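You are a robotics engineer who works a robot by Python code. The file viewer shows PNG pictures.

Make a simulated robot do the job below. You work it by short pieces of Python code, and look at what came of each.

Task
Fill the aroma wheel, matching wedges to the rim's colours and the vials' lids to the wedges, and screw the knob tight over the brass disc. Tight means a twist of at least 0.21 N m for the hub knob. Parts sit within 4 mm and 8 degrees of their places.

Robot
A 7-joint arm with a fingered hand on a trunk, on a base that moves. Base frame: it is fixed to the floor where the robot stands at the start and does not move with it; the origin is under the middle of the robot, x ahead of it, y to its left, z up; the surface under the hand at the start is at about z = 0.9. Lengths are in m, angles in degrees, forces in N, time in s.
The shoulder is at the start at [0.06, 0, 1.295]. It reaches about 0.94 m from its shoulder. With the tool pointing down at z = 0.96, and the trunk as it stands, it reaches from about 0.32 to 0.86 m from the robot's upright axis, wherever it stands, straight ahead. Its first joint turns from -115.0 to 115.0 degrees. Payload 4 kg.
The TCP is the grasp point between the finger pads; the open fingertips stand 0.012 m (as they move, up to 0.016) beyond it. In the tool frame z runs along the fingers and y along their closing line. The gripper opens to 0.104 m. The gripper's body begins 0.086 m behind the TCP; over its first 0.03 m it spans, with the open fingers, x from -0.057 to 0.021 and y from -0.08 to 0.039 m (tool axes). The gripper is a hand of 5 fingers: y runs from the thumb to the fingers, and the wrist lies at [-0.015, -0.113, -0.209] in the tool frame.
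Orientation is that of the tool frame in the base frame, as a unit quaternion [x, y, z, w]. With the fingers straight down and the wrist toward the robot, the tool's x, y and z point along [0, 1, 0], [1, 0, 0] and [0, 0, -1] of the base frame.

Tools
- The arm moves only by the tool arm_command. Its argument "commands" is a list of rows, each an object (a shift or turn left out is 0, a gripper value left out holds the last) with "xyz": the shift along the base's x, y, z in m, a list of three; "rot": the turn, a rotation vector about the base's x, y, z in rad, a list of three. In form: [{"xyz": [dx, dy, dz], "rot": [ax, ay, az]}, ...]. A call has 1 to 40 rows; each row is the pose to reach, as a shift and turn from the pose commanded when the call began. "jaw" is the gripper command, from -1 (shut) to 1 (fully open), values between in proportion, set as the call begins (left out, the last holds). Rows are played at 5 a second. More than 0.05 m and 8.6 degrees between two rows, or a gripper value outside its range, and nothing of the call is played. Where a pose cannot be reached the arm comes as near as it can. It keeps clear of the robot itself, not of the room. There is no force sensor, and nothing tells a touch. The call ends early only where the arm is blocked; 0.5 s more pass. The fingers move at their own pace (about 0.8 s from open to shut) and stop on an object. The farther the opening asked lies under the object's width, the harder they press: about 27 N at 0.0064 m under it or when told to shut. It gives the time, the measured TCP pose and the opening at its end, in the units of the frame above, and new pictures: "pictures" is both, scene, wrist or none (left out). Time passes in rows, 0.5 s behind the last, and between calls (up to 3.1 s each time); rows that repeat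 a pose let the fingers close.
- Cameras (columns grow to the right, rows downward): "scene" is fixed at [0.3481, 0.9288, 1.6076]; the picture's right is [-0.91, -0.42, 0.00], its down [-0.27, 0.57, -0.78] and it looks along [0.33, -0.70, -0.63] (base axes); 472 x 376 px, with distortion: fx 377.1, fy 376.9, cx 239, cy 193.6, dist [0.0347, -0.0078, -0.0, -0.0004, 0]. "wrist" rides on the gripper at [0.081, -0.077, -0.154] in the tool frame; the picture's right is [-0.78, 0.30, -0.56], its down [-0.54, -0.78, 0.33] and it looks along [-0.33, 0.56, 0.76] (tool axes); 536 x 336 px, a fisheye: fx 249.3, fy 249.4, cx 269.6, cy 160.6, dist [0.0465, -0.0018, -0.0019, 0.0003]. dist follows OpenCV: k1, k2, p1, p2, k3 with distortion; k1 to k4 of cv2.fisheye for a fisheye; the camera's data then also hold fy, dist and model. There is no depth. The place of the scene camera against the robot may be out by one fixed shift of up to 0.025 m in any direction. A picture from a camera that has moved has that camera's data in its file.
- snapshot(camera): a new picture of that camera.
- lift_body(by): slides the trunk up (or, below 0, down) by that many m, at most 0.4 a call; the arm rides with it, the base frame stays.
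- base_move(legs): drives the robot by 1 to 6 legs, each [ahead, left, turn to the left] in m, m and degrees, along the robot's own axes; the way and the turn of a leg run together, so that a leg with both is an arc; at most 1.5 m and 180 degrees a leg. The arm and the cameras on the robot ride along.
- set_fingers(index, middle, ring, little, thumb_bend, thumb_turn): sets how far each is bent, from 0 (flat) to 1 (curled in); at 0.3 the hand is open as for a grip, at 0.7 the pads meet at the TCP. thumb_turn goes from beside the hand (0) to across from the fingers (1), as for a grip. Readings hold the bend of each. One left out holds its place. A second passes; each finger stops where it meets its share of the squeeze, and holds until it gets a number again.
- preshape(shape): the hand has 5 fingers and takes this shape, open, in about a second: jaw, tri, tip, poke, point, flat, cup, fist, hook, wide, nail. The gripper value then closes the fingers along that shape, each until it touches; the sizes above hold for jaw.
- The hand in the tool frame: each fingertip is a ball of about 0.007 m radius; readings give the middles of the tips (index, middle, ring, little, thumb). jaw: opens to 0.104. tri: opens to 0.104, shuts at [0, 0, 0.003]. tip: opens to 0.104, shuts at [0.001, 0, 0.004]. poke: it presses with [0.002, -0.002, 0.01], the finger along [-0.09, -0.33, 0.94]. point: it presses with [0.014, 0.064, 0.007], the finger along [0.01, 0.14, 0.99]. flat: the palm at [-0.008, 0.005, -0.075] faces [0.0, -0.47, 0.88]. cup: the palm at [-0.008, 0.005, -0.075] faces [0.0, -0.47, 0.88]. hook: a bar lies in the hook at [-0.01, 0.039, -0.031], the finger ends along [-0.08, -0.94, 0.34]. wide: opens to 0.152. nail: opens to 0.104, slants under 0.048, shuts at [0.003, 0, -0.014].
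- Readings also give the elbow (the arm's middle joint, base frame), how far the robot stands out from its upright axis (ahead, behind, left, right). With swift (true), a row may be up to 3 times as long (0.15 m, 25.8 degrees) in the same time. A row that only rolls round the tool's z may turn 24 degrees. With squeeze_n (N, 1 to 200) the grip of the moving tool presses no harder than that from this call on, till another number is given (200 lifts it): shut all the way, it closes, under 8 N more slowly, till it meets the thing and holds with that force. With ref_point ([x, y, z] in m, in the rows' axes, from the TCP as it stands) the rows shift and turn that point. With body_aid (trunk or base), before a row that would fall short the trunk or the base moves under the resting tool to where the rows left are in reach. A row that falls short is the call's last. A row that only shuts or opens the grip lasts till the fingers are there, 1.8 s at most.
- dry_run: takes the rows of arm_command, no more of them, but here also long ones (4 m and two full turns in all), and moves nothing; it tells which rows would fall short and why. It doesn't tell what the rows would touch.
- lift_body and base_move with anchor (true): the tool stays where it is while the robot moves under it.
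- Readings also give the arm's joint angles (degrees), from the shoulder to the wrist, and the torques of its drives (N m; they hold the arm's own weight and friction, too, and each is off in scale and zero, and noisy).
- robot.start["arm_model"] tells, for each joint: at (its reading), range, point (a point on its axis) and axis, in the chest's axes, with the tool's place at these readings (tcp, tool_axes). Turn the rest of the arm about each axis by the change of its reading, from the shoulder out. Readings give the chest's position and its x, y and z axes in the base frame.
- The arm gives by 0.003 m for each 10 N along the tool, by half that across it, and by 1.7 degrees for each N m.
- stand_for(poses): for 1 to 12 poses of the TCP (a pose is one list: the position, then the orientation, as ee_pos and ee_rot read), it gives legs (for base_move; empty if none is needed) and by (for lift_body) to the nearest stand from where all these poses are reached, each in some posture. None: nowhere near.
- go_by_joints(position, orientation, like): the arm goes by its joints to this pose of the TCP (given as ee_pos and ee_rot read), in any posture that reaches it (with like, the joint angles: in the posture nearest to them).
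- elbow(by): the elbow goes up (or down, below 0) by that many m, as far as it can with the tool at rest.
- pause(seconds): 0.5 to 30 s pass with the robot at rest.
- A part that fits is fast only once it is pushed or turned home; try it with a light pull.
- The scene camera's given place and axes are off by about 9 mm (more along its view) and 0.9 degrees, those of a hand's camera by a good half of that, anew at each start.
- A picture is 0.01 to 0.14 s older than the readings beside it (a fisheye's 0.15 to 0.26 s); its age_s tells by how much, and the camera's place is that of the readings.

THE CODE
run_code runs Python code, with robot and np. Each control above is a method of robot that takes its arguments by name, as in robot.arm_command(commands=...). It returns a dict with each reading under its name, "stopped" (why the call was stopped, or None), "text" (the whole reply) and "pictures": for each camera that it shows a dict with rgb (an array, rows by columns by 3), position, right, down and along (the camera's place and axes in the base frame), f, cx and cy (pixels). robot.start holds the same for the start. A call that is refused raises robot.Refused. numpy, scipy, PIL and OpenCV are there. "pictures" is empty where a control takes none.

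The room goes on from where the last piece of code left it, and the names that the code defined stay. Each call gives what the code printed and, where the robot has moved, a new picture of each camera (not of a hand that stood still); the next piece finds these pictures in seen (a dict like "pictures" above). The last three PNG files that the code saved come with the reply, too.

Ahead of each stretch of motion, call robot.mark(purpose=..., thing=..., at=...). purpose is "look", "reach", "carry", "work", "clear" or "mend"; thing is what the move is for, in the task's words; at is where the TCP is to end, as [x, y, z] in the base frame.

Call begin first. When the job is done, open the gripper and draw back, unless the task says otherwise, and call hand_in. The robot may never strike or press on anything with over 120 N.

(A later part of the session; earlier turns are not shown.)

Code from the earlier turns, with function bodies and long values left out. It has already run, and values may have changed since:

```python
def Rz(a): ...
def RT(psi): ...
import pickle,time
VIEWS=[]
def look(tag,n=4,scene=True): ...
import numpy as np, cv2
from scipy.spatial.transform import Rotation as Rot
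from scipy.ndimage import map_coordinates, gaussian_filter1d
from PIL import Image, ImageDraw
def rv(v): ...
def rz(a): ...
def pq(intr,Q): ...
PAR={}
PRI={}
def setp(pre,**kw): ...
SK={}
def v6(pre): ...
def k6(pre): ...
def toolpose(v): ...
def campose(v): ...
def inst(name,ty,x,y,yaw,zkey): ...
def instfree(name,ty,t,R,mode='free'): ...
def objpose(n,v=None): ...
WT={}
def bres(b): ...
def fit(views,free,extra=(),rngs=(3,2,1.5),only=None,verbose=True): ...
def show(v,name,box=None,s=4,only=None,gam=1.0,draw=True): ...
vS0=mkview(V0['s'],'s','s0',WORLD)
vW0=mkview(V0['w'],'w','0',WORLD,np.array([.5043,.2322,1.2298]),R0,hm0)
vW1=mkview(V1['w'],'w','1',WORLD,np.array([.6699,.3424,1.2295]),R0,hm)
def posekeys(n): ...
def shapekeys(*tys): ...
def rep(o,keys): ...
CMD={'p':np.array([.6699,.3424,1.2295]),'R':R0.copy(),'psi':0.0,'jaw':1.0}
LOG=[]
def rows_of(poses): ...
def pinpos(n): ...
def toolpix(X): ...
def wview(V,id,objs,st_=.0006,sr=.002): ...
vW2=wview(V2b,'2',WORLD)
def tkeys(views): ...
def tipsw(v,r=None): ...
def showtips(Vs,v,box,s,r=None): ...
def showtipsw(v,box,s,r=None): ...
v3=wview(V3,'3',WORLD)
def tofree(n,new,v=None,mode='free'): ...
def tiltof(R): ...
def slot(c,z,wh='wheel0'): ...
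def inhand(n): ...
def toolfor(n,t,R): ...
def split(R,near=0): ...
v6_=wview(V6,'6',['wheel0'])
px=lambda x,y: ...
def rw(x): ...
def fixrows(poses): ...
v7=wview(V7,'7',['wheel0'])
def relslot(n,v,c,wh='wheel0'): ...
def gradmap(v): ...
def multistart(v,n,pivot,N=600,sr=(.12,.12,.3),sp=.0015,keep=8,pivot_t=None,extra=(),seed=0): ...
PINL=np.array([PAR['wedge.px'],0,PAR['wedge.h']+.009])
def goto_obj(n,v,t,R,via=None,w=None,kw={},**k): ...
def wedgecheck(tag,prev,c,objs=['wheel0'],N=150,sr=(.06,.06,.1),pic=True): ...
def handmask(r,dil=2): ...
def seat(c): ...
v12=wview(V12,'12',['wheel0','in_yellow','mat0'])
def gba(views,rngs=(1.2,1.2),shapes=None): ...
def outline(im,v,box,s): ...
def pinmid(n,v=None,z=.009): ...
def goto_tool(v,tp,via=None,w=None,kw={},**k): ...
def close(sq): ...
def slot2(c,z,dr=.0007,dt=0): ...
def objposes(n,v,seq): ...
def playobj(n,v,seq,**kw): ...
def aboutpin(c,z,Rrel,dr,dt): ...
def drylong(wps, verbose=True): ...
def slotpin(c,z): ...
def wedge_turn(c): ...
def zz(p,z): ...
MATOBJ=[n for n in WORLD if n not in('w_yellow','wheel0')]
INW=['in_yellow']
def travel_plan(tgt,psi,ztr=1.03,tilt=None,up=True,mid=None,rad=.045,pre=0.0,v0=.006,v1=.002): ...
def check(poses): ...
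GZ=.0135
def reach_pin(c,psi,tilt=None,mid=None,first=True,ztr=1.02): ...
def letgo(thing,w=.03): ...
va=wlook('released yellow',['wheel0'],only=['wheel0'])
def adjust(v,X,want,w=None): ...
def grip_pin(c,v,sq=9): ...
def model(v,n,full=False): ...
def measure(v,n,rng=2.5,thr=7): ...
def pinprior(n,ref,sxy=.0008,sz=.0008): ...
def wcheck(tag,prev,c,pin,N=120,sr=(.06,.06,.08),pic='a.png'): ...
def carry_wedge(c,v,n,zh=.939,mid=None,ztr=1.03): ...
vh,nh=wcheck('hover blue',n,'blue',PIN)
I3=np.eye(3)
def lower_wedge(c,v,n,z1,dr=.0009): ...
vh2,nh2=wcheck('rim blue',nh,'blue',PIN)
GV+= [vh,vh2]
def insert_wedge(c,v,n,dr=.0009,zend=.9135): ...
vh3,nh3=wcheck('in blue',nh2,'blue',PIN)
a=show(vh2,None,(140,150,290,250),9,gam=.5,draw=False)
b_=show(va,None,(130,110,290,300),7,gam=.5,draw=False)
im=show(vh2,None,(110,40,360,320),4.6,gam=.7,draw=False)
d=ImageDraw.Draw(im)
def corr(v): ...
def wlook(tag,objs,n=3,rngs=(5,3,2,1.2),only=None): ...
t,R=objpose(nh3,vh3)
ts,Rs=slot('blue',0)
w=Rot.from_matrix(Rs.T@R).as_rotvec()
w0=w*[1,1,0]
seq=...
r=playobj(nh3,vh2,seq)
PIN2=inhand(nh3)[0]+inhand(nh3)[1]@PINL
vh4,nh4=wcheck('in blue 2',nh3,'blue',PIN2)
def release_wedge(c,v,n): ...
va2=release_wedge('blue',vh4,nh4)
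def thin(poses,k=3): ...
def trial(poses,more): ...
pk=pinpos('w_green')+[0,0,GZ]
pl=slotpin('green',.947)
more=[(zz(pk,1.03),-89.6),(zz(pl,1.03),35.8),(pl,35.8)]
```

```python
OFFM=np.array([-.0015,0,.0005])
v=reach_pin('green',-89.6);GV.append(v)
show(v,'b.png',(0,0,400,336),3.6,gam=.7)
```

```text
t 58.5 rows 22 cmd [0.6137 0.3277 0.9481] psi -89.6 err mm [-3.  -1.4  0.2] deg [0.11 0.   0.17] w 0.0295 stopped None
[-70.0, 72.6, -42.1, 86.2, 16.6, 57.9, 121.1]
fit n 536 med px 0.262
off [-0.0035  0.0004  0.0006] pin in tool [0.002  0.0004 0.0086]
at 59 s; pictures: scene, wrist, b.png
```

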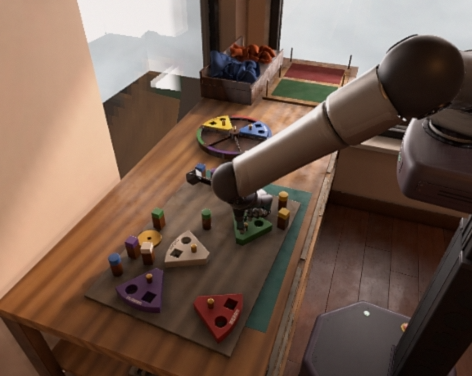

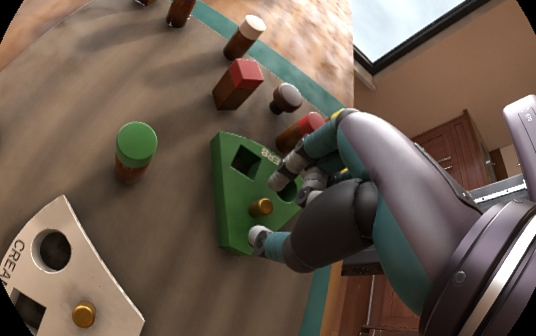

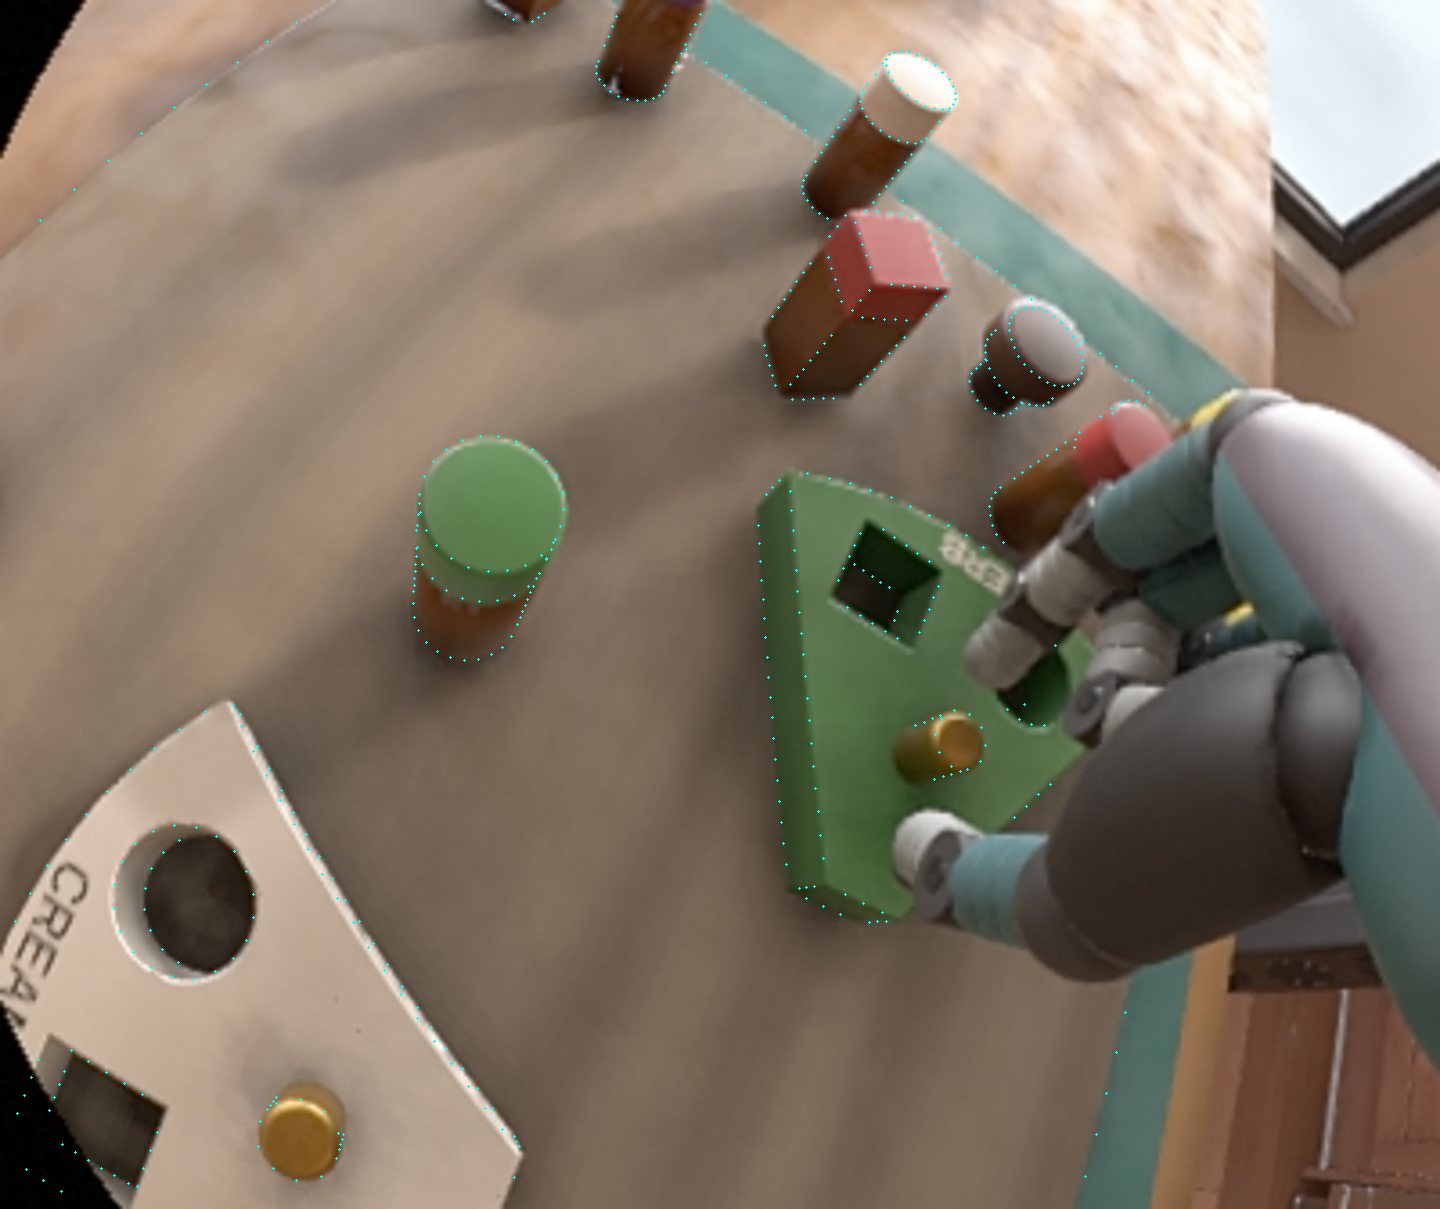

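```python
setp('wi',f=0,cx=0,cy=0,k=0,a=0);setp('si',f=0,cx=0,cy=0,k=0,a=0)
for pre in('wi','si'):
    PRI[pre+'.f']=(0,.005);PRI[pre+'.cx']=(0,.008);PRI[pre+'.cy']=(0,.008);PRI[pre+'.k']=(0,.005);PRI[pre+'.a']=(0,.001)
_pq0=pq
def pq(intr,Q):
    pre='wi' if intr['model']=='fisheye' else 'si'; d=np.array(intr['dist'],float); d[0]+=PAR[pre+'.k']; f=1+PAR[pre+'.f']
    return _pq0(dict(model=intr['model'],dist=d,f=intr['f']*f,fy=intr['fy']*(f+PAR[pre+'.a']),cx=intr['cx']+250*PAR[pre+'.cx'],cy=intr['cy']+250*PAR[pre+'.cy']),Q)
IK_=lambda pre:[pre+'.'+k for k in('f','cx','cy','k','a')]
def camkeys(v): return k6('sc')+IK_('si') if v['cam']=='s' else k6('T'+v['id'])+k6('he')+IK_('wi')
yy,xx=np.mgrid[:336,:536];BORDER=cv2.dilate((np.max([vv['img'].max(2) for vv in GV if vv['cam']=='w'],0)<25).astype(np.uint8),np.ones((9,9),np.uint8))>0
BORDER&=np.hypot(xx-269.6,yy-160.6)>240
for vv in GV:
    if vv['cam']=='w': vv['mask']=vv['mask']|BORDER
_hm=handmask
def handmask(r,dil=2): return _hm(r,dil)|BORDER
def gba(views,rngs=(1.2,1.2),shapes=None,intr=True):
    objs=list(dict.fromkeys(n for v in views for n in v['objs'] if n not in v.get('skip',())))
    fr=k6('he')+tkeys(views)+k6('sc')+['zmat','ztab','wheel_fl']+sum([posekeys(n) for n in objs],[])+shapekeys(*(shapes or SK))+(IK_('wi')+IK_('si') if intr else [])
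    o=fit(views,fr,rngs=rngs); rep(o,k6('he'));rep(o,['zmat','ztab','wheel_fl']+posekeys('wheel0'));rep(o,IK_('wi')+IK_('si')); return o
vg=v
t0=time.time();o=gba(GV,rngs=(1.5,1.2,1.2));print(time.time()-t0)
for t in SK: rep(o,shapekeys(t))
for v_ in GV:
    rs=np.concatenate([bres(b) for b in o['B'] if b['v'] is v_]);print(v_['id'],len(rs),np.median(abs(rs)).round(3),(v6('T'+v_['id'])*1e3).round(1) if v_['cam']=='w' else '')
for c in('yellow','blue'): relslot('in_'+c,None,c)
t,R=toolpose(vg); pm=pinmid('w_green'); print('off',t-CMD['p'],'pin in tool',R.T@(pm-t))
```

```text
fit n 14301 med px 0.199
he.x -0.0015(0.3)  he.y 0.0017(0.3)  he.z 0.0028(0.5)  he.a -0.0026(1.5)  he.b 0.0039(1.5)  he.c 0.0031(1.4)
zmat 0.9115(0.6)  ztab 0.9056(0.9)  wheel_fl 0.0100(0.9)  wheel0.x 0.8415(0.3)  wheel0.y -0.0904(0.3)  wheel0.c 0.6256(1.2)
wi.f -0.0013(1.0)  wi.cx -0.0038(1.9)  wi.cy -0.0012(1.6)  wi.k -0.0005(0.6)  wi.a 0.0005(0.4)  si.f -0.0012(3.4)  si.cx 0.0008(4.0)  si.cy -0.0086(5.5)  si.k 0.0041(4.5)  si.a 0.0004(0.9)
36.96884822845459
wedge.h 0.0197(0.1)  wedge.Ro 0.1144(0.1)  wedge.xi 0.0200(0.1)  wedge.rx 0.0895(0.1)  wedge.ry -0.0220(0.1)  wedge.rr 0.0126(0.0)  wedge.sx 0.0894(0.1)  wedge.sy 0.0220(0.1)  wedge.ss 0.0116(0.0)  wedge.sphi -0.0008(5.4)  wedge.px 0.0556(0.1)  wedge.pr 0.0062(0.1)  wedge.ph 0.0171(0.2)
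vr.h 0.0535(0.1)  vr.lh 0.0146(0.1)  vr.l 0.0116(0.0)  vr.b 0.0114(0.1)
vs.h 0.0534(0.1)  vs.lh 0.0138(0.1)  vs.l 0.0108(0.0)  vs.b 0.0107(0.1)
disc.r 0.0289(0.1)  disc.h 0.0070(0.2)  disc.hr 0.0044(0.2)
knob.r 0.0134(0.1)  knob.h 0.0283(0.3)  knob.lh 0.0135(0.6)  knob.b 0.0086(0.3)
mat.a 0.1690(0.2)  mat.b 0.2394(0.2)
wheel.Ro 0.1291(0.2)  wheel.Ri 0.1190(0.2)  wheel.h 0.0214(0.8)  wheel.ca 0.4194(0.3)  wheel.Rb 0.1298(0.4)  wheel.hr 0.0173(0.1)  wheel.hh 0.0276(0.8)  wheel.tr 0.0039(0.1)  wheel.th 0.0463(0.8)  wheel.sh 0.0171(1.1)  wheel.sw 0.0008(0.3)
s0 2403 0.21 
0 2067 0.201 [-0.5 -0.7 -0.1 -0.1  0.7  0.1]
1 1988 0.207 [-0.4 -0.5  0.1 -0.8  2.3 -0.4]
2 1103 0.177 [ 0.6  0.3 -1.   1.   0.  -0. ]
3 901 0.167 [-0.2  0.4  0.9 -0.5  0.6  0.1]
5 1125 0.176 [ 0.2 -0.3 -1.7  1.5 -0.  -0.9]
6 292 0.177 [ 0.2 -0.6 -0.4 -0.8 -0.3  0.3]
7 181 0.176 [ 0.9 -0.1  0.8  0.2  0.2 -0.1]
8 195 0.252 [ 0.  -0.8  0.5 -0.4 -0.8  0.3]
12 398 0.193 [-0.1 -0.2 -0.3  0.1 -1.2  1. ]
13b 322 0.162 [ 0.1  0.3 -0.2 -0.3  0.2  0.8]
17 219 0.166 [-0.1  0.  -0.1 -0.3  0.1  0.6]
19v 292 0.157 [-0.2  0.7  0.3 -0.3  0.4  0. ]
20v 1078 0.262 [-0.1 -0.1  0.6  0.1  2.   0.9]
22v 406 0.211 [-0.1  0.8 -0.4  0.3 -0.6 -0.7]
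23v 407 0.244 [-0.2 -0.3  0.3 -0.7 -0.5 -0.4]
26v 383 0.215 [-0.   0.2 -0.2  0.1 -0.4 -1.6]
27v 541 0.22 [-0.1  1.   0.6 -1.   1.1 -0.7]
pin-base offset mm (radial,tang) [1.1 1. ] z 0.9156 tilt,yaw (array([-0.,  0.]), np.float64(0.12796343561118764)) corner z [0.9156 0.9156 0.9156 0.9156]
pin-base offset mm (radial,tang) [1.1 1.4] z 0.9156 tilt,yaw (array([-0.,  0.]), np.float64(-0.053728063827209606)) corner z [0.9156 0.9156 0.9156 0.9156]
off [-0.0032 -0.0002  0.0006] pin in tool [0.0017 0.0003 0.0085]
at 59 s; pictures: none, as the robot has not moved
```

```python
def wp(v,W):
    C,RC=campose(v); return pq(v['p'],(np.atleast_2d(W)-C)@RC)
def samp(v,W):
    uv=wp(v,W.reshape(-1,3)); out=np.stack([map_coordinates(v['spl'][c],[uv[:,1],uv[:,0]],order=3,prefilter=False,mode='constant') for c in range(3)],-1)
    ok=(uv[:,0]>0)&(uv[:,0]<v['img'].shape[1]-1)&(uv[:,1]>0)&(uv[:,1]<v['img'].shape[0]-1)
    if v.get('mask') is not None:
        iu=np.clip(np.round(uv).astype(int),0,[v['img'].shape[1]-1,v['img'].shape[0]-1]); ok&=~v['mask'][iu[:,1],iu[:,0]]
    out[~ok]=0
    return out.reshape(W.shape)
zs=.9228;rows=[]
for v_ in [v6_,v7,v12,va,vh,va2]:
    row=[]
    for k in range(6):
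        a=PAR['wheel0.c']+(k+.5)*np.pi/3;u=np.array([np.cos(a),np.sin(a),0]);n_=np.array([-u[1],u[0],0]);c0=np.array([PAR['wheel0.x'],PAR['wheel0.y'],zs])
        xs=np.linspace(.02,.118,200);ys=np.linspace(.01,-.01,201)
        W=c0+xs[::-1,None,None]*u+ys[None,:,None]*n_; im=(255*(np.clip(samp(v_,W),0,255)/255)**.5).astype(np.uint8)
        im=np.ascontiguousarray(im);C=campose(v_)[0]-c0
        for y in(85,100,115): im[::10,y]=(0,255,255)
        cv2.putText(im,'%.2f'%(C@n_/C[2]),(2,14),0,.5,(255,255,0),1);im[:,-2:]=0;im[-2:]=0;row.append(im)
    rows.append(np.concatenate(row,1))
Image.fromarray(np.concatenate(rows,0)).save('a.png')
```

```text
at 59 s; pictures: a.png
```

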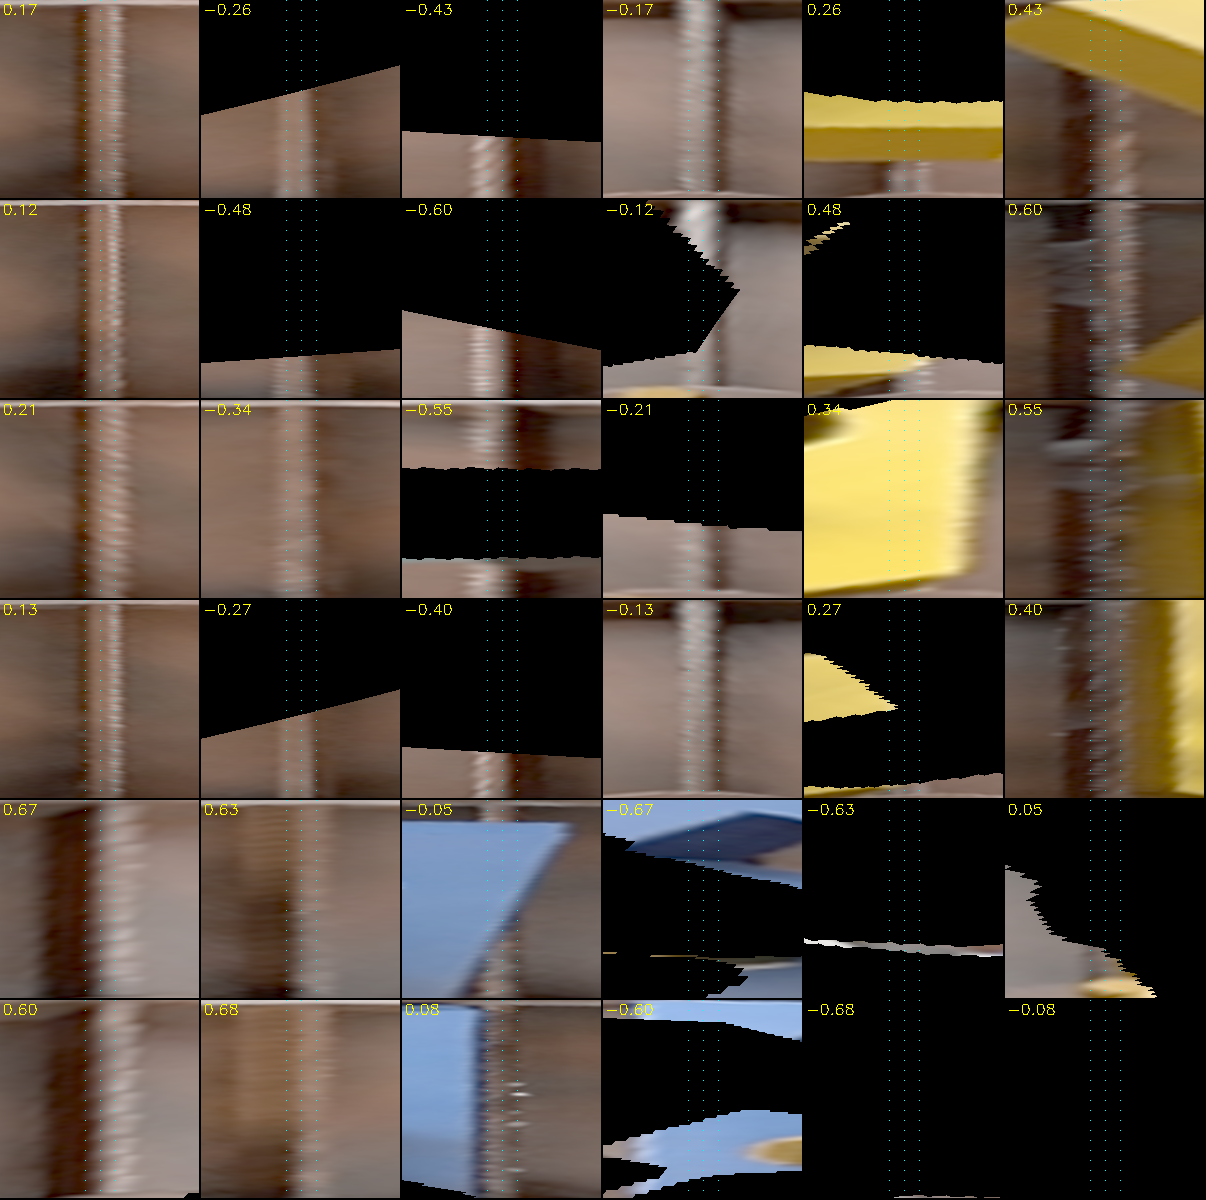

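```python
PAR['wheel.sh']=.0199;PAR['wheel.sw']=.0016;PRI['wheel.sh']=(.0199,.0003);PRI['wheel.sw']=(.0016,.0001)
def grip_pin(c,v,sq=9,x=.0009):
    pm=pinmid('w_'+c); adjust(v,pm,[x,-.0003,.0047]); close(sq)
    MATOBJ.remove('w_'+c)
    v2=wlook('grip '+c,MATOBJ); n='h'+v2['id']; m='g_'+c
    inst(m,'wedge',PAR['w_'+c+'.x'],PAR['w_'+c+'.y'],PAR['w_'+c+'.c'],['zmat']);v2['objs'].append(m);fit([v2],posekeys(m),only=[m],rngs=(3,2,1.2))
    tofree(m,n,v2,'hand'); th,Rh=inhand(n); pin=th+Rh@PINL
    print('pin in tool',pin,'turned',np.degrees(PAR[m+'.c']-PAR['w_'+c+'.c']),'off',corr(v2)[0]); return v2,n,pin
v2,n,PIN=grip_pin('green',vg)
OFFW=np.array([-.0015,-.0008,.0003])
carry_wedge('green',v2,n,.941)
vh,nh=wcheck('hover green',n,'green',PIN)
```

```text
t 59.5 rows 2 cmd [0.6145 0.3271 0.9443] psi -89.6 err mm [-3.3 -1.8  0.4] deg [0.11 0.   0.17] w 0.0295 stopped None
t 61.1 rows 1 cmd [0.6145 0.3271 0.9443] psi -89.6 err mm [-3.5 -1.8  0.3] deg [0.11 0.   0.17] w 0.0076 stopped None
[0.0009, 0.0077, 0.0039] [0.0006, -0.0144, 0.0021]
fit n 421 med px 0.229
fit n 83 med px 0.230
pin in tool [ 0.0013 -0.0023  0.0044] turned 3.0148171987454755 off [-0.0037 -0.0017  0.0005]
t 66.7 rows 21 cmd [ 0.8914 -0.0564  0.9739] psi 32.8 err mm [-2.6 -3.8  0.9] deg [-0.34  0.21  0.05] w 0.0065 stopped None
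[46.1, 89.9, 65.9, 50.6, -47.0, 42.3, -46.5]
fit n 253 med px 0.217
scores [np.float64(49.9), np.float64(49.9), np.float64(49.9), np.float64(49.9)]
fit n 340 med px 0.206
pin-base offset mm (radial,tang) [-2.9  0.2] z 0.9405 tilt,yaw (array([0.482 , 2.8019]), np.float64(-4.140267078254289)) corner z [0.9423 0.9422 0.9385 0.938 ]
tool-cmd [-0.0023 -0.0032  0.0003] pin in tool [ 0.0028 -0.0027  0.005 ] tips [0.0009, 0.0077, 0.0039] [0.0011, -0.0134, 0.0031]
at 67 s; pictures: scene, wrist, a.png
```

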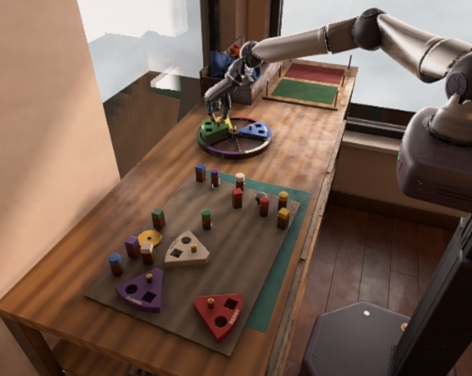

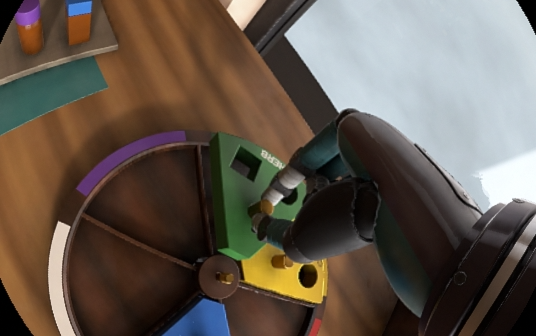

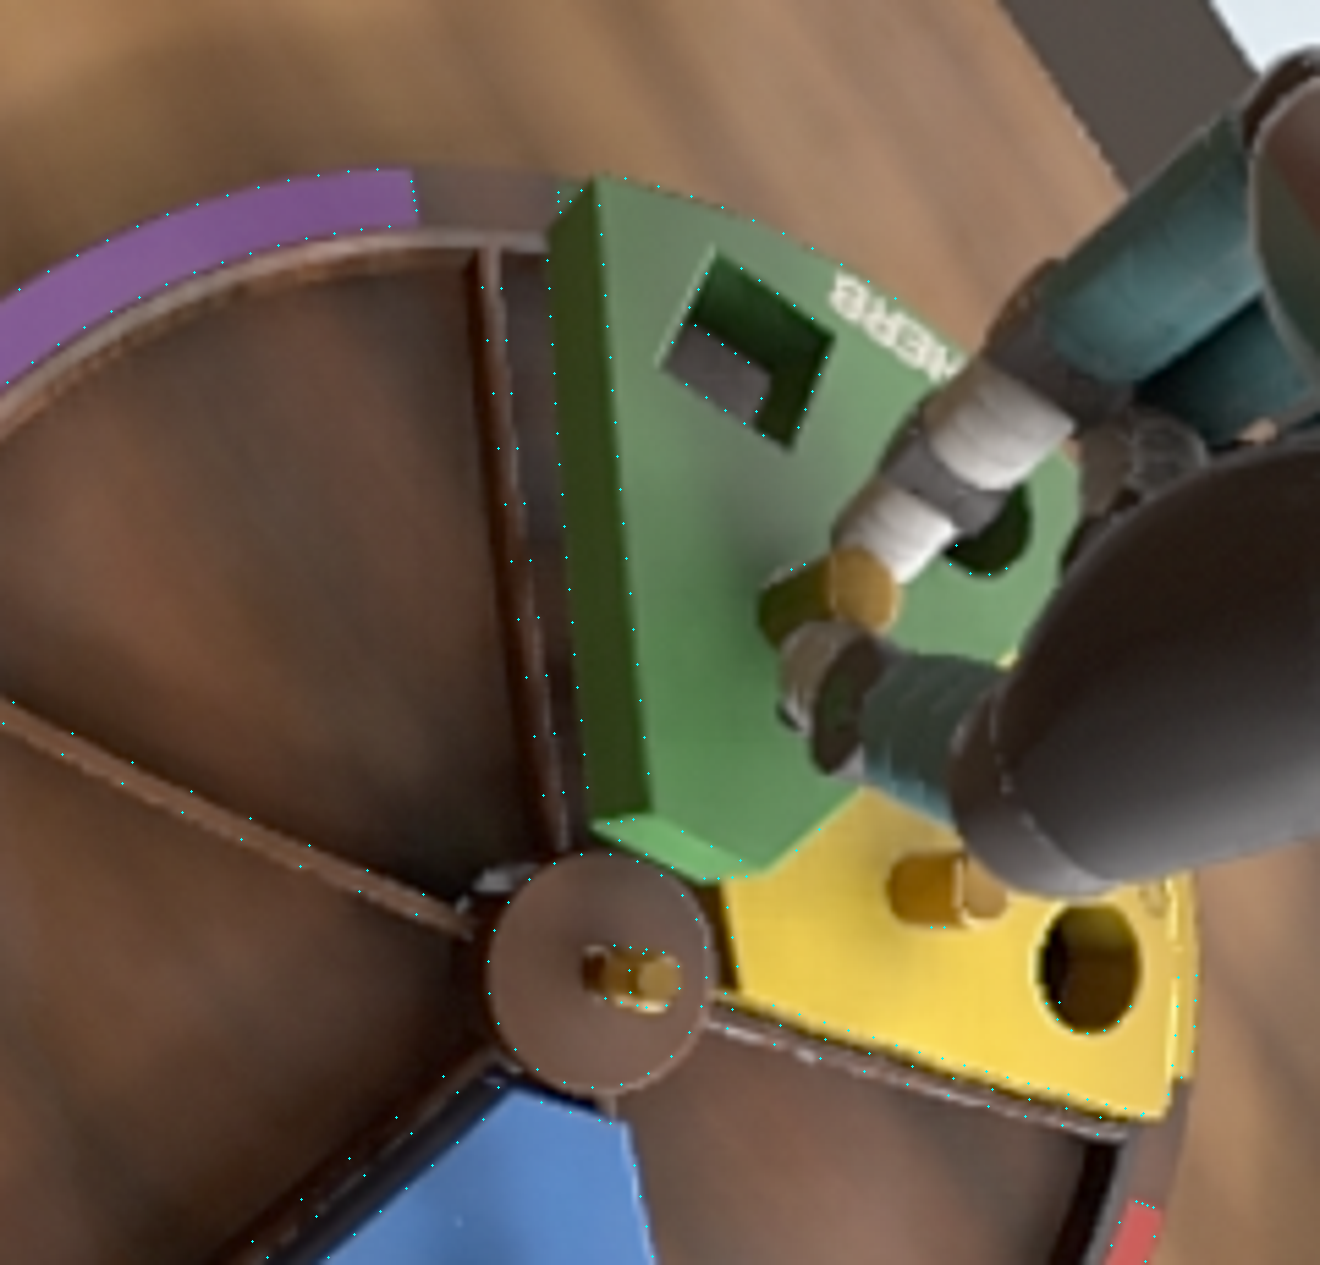

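```python
PY=lambda a:rv(np.array([0,-np.radians(a),0]))
def stageA(c,v,n):
    t,R=objpose(n,v); z0=(t+R@[PAR['wedge.px'],0,0])[2]; ts,Rs=slot(c,0); w=Rot.from_matrix(Rs.T@R).as_rotvec()
    return playobj(n,v,[aboutpin(c,z0-.002,rv(w*[.3,.3,.2])@PY(3),.002,0),aboutpin(c,.9338,PY(5.5),.003,0),aboutpin(c,.9328,PY(6),.003,0)])
def stageB(c,v,n,dt=0):
    seq=[aboutpin(c,z,PY(a),dr,dt) for z,a,dr in[(.9300,6,.003),(.9255,6,.0028),(.9232,5.5,.001),(.920,3,.0007),(.9165,.5,.0008),(.9148,0,.0009)]]
    r=playobj(n,v,seq);print(r['joint torques'])
stageA('green',vh,nh)
vh2,nh2=wcheck('rim green',nh,'green',PIN)
```

```text
t 67.7 rows 3 cmd [ 0.8919 -0.0557  0.9665] psi 36.9 err mm [-1.9 -2.  -0. ] deg [-0.1   0.19  0.28] w 0.0067 stopped None
fit n 264 med px 0.251
scores [np.float64(53.0), np.float64(53.0), np.float64(53.0), np.float64(51.4)]
fit n 354 med px 0.222
pin-base offset mm (radial,tang) [4.  0.6] z 0.9336 tilt,yaw (array([ 0.145 , -5.6145]), np.float64(3.237058576448897)) corner z [0.9301 0.9301 0.9378 0.9381]
tool-cmd [-0.0015 -0.0014  0.001 ] pin in tool [ 0.0024 -0.0031  0.0047] tips [0.0009, 0.0077, 0.0039] [-0.0005, -0.0135, 0.003]
at 68 s; pictures: scene, wrist, a.png
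```

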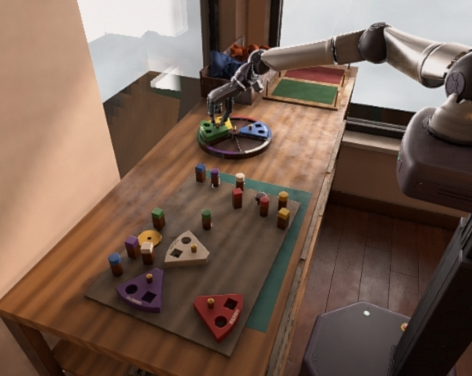

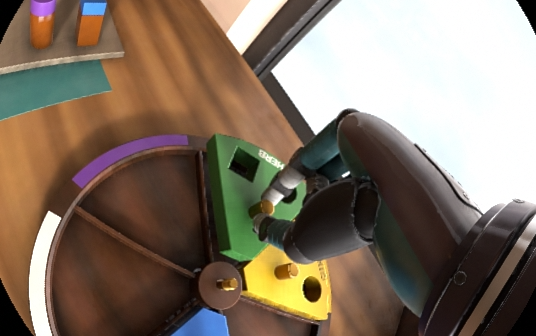

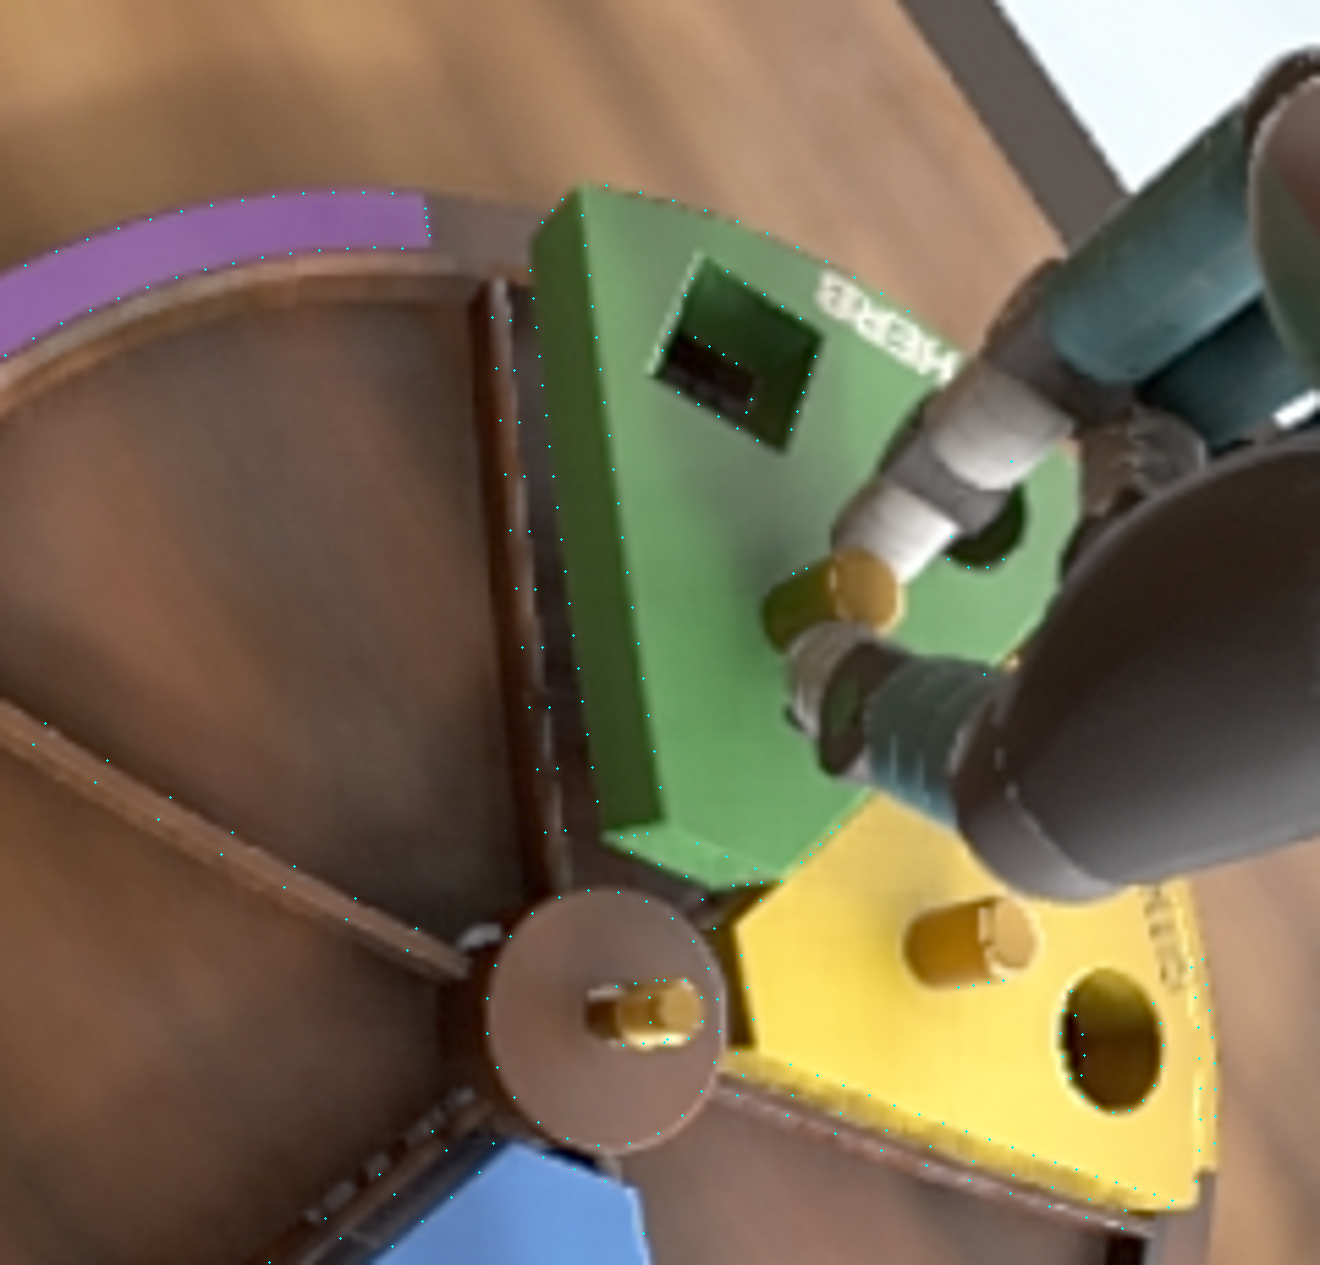

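```python
def stageB(c,v,n,gain=.8):
    t,R=objpose(n,v); ts,Rs=slot(c,0); yaw=np.radians(tiltof(Rs.T@R)[1])*(1-gain)
    seq=[aboutpin(c,z,rz(yaw)@PY(a),dr,0) for z,a,dr in[(.9305,6,.0032),(.9258,6,.0028),(.9235,5.5,.001),(.9203,3,.0007),(.9168,.5,.0008),(.9148,0,.0009)]]
    r=playobj(n,v,seq);print(r['joint torques'])
stageB('green',vh2,nh2)
vh3,nh3=wcheck('in green',nh2,'green',PIN)
```

```text
t 69.5 rows 6 cmd [ 0.8924 -0.0562  0.9476] psi 34.4 err mm [-2.4 -1.2  1.9] deg [-0.3  -0.25  0.17] w 0.0067 stopped None
[-0.52, -24.72, 6.54, -2.44, 0.38, -0.64, 0.01]
fit n 270 med px 0.229
scores [np.float64(44.1), np.float64(44.1), np.float64(44.1), np.float64(44.1)]
fit n 313 med px 0.195
pin-base offset mm (radial,tang) [1.  0.5] z 0.9154 tilt,yaw (array([-0.3366, -0.0961]), np.float64(0.37444349142576483)) corner z [0.9153 0.9154 0.9151 0.9158]
tool-cmd [-0.0021 -0.001   0.0016] pin in tool [ 0.0023 -0.0029  0.0048] tips [0.0009, 0.0077, 0.0039] [-0.0005, -0.0135, 0.003]
at 69 s; pictures: scene, wrist, a.png
```

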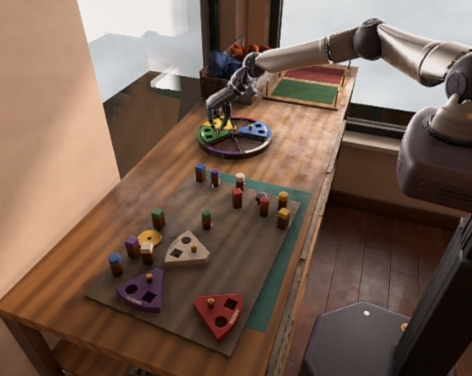

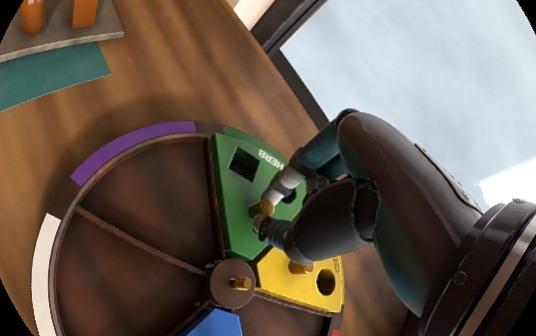

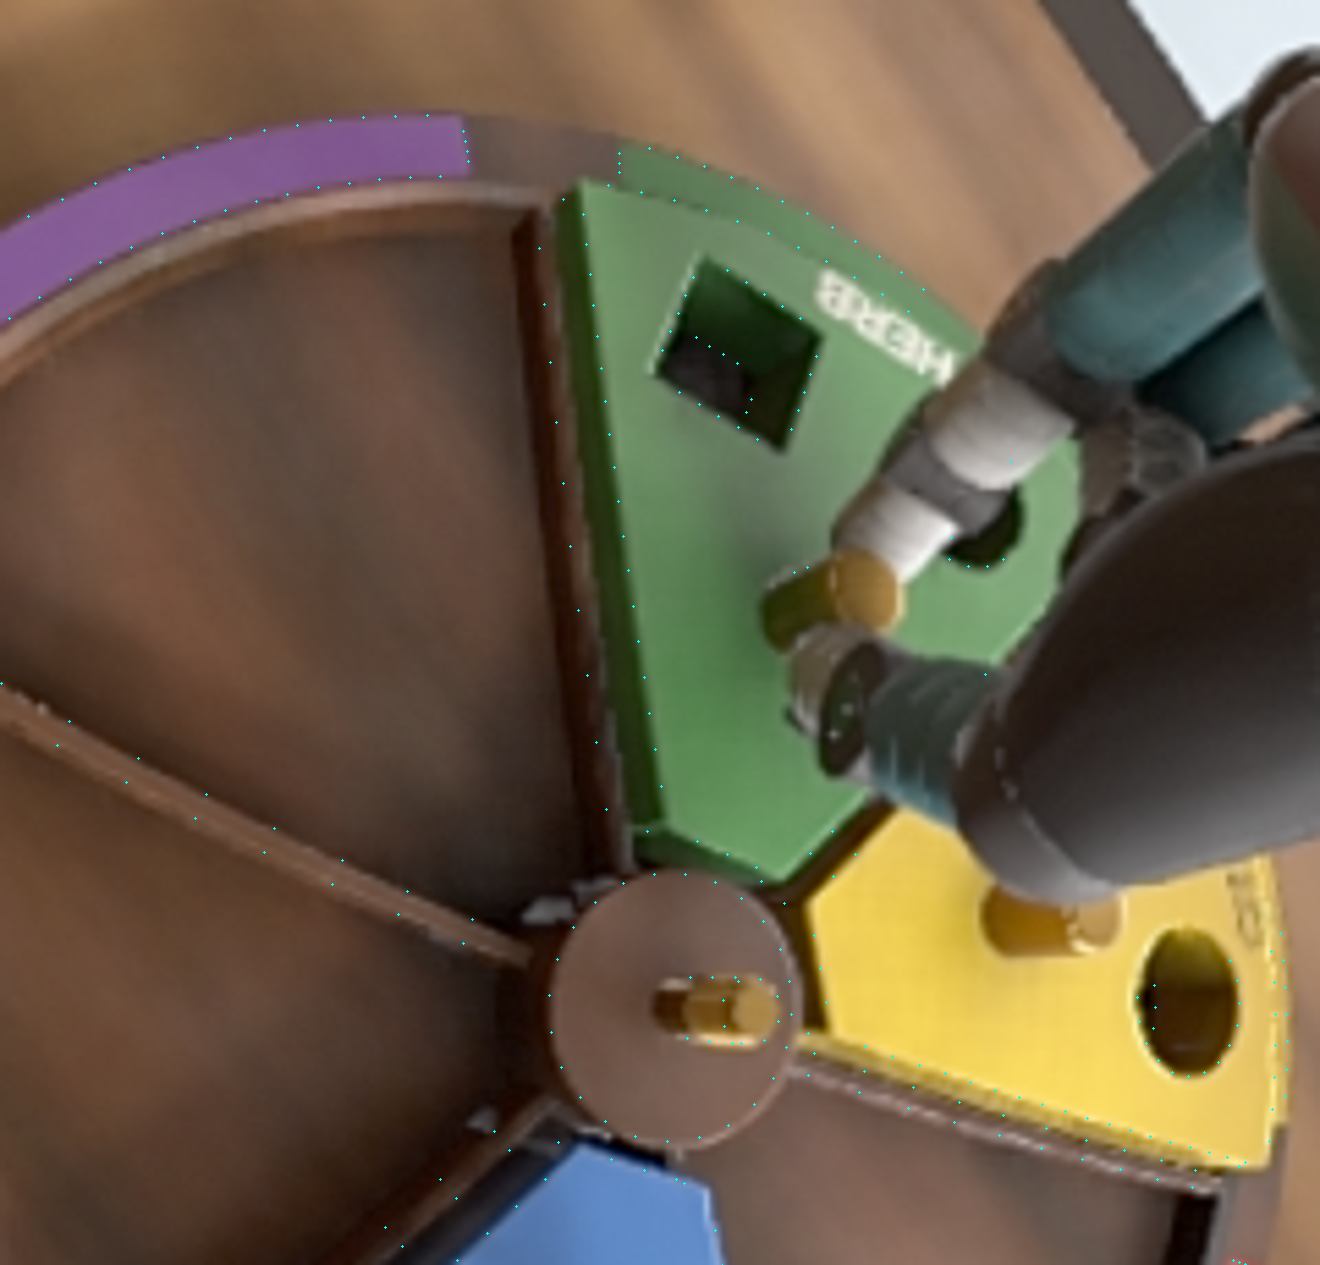

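```python
va3=release_wedge('green',vh3,nh3)
def rolltilt(psi,roll,pitch=0):  # roll>0 leans the wrist toward the tool's +x (camera side); pitch>0 toward +y (fingers)
    return Rz(psi)@np.radians([-roll,pitch,0])
def trywedge(c,psi,roll=0,mid=None):
    th,d=wedge_turn(c); pk=pinpos('w_'+c)+[0,0,GZ];pl=slotpin(c,.947); s2=psi+d
    _,Rs=slot(c,0); tp=Rs@[0,-np.radians(7),0]
    more=[(zz(pk,1.03),psi,rolltilt(psi,roll)),(zz(pl,1.03),s2,rolltilt(s2,roll)),(zz(pl,.97),s2,rolltilt(s2,roll)),(zz(pl,.955),s2+4,rolltilt(s2,roll)+tp),(pl,s2-4,rolltilt(s2,roll))]
    print(c,psi,roll,'off-radial %.0f'%((psi-th+90)%180-90),end=' ');return trial(travel_plan(pk,psi,1.02,rolltilt(psi,roll),mid=mid),more)
for a in [('purple',89.5,0),('purple',89.5,10),('purple',75,0),('red',0,15),('red',0,20),('red',-20,10),('red',-30,10),('red',-45,0),('white',-30,15),('white',-45,10),('white',-60,0),('white',150,0),('white',165,0),('white',182,0),('white',165,10),('red',180,0),('red',160,10)]: trywedge(*a)
```

```text
t 71.1 rows 1 cmd [ 0.8924 -0.0562  0.9476] psi 34.4 err mm [-2.4 -1.1  1.7] deg [-0.3  -0.25  0.17] w 0.0321 stopped None
fit n 275 med px 0.237
fit n 82 med px 0.170
pin-base offset mm (radial,tang) [0.8 0.6] z 0.9156 tilt,yaw (array([-0.2866,  0.2631]), np.float64(0.1861092408519252)) corner z [0.9157 0.9158 0.9151 0.9156]
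fit n 82 med px 0.166
pin-base offset mm (radial,tang) [0.8 0.7] z 0.9156 tilt,yaw (array([-0.,  0.]), np.float64(0.4159275328543028)) corner z [0.9156 0.9156 0.9156 0.9156]
purple 89.5 0 off-radial 0 21 16 would fall short: row 15, 16 (row 15: joint 4 at its end (1 is at the shoulder); short by 0.011 m and 5.0 degrees; another posture of the arm reaches the last pose; with body_aid the robot looks for a
purple 89.5 10 off-radial 0 21 16 every row is in reach
purple 75 0 off-radial -14 21 16 every row is in reach
red 0 15 off-radial 0 22 19 would fall short: row 17, 19 (row 17: joint 4 at its end (1 is at the shoulder); short by 0.059 m and 0.0 degrees; the last pose is in reach with the trunk moved by -0.05 m; with body_aid the robot lo
red 0 20 off-radial 0 22 19 every row is in reach
red -20 10 off-radial -20 22 19 every row is in reach
red -30 10 off-radial -30 22 19 every row is in reach
red -45 0 off-radial -45 22 19 every row is in reach
white -30 15 off-radial -32 19 21 every row is in reach
white -45 10 off-radial -47 19 21 every row is in reach
white -60 0 off-radial -62 19 21 every row is in reach
white 150 0 off-radial -32 21 22 every row is in reach
white 165 0 off-radial -17 22 22 every row is in reach
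white 182 0 off-radial 0 24 23 every row is in reach
white 165 10 off-radial -17 22 22 would fall short: row 13, 14 (row 13: joint 6 at its end (1 is at the shoulder); short by 0.007 m and 3.0 degrees; another posture of the arm reaches the last pose; with body_aid the robot looks for a
red 180 0 off-radial 0 24 20 every row is in reach
red 160 10 off-radial -20 22 19 every row is in reach
at 71 s; pictures: scene, wrist
```

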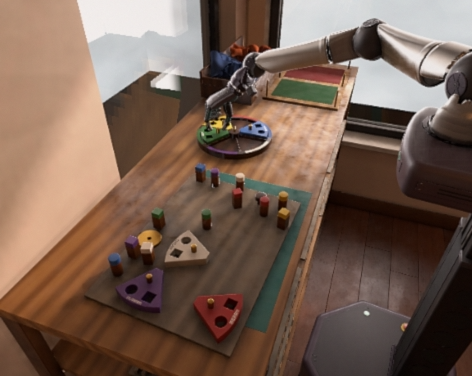

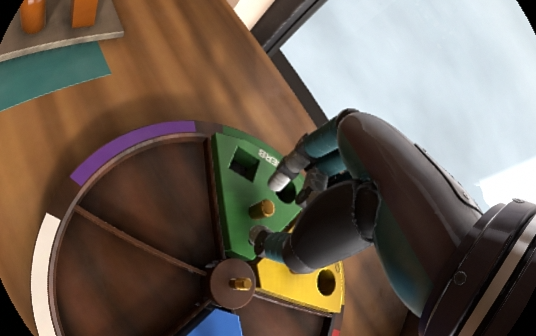

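```python
OFFM=np.array([-.002,0,.0005])
vp=reach_pin('purple',75);GV.append(vp)
o=fit([vS0,vW0,vW1,vW2,v3,vp],k6('T'+vp['id'])+sum([posekeys(n) for n in MATOBJ if n in('w_purple','w_red','w_white')],[]),only=MATOBJ,rngs=(1.5,1.2))
t,R=toolpose(vp); pm=pinmid('w_purple'); print('off',t-CMD['p'],'pin in tool',R.T@(pm-t))
show(vp,'b.png',(0,0,400,336),3.6,gam=.7)
```

```text
t 76.5 rows 21 cmd [0.7335 0.558  0.9482] psi 75.0 err mm [-1.9 -2.5  2. ] deg [-0.21  0.14 -0.06] w 0.0321 stopped None
[-8.4, 87.2, 58.0, 60.0, -55.3, 28.8, -22.6]
fit n 445 med px 0.248
off [-0.0031  0.0001  0.0013] pin in tool [-0.0011  0.0003  0.0093]
fit n 6619 med px 0.199
off [-0.0031  0.0001  0.0013] pin in tool [-0.0011  0.0003  0.0093]
at 77 s; pictures: scene, wrist, b.png
```

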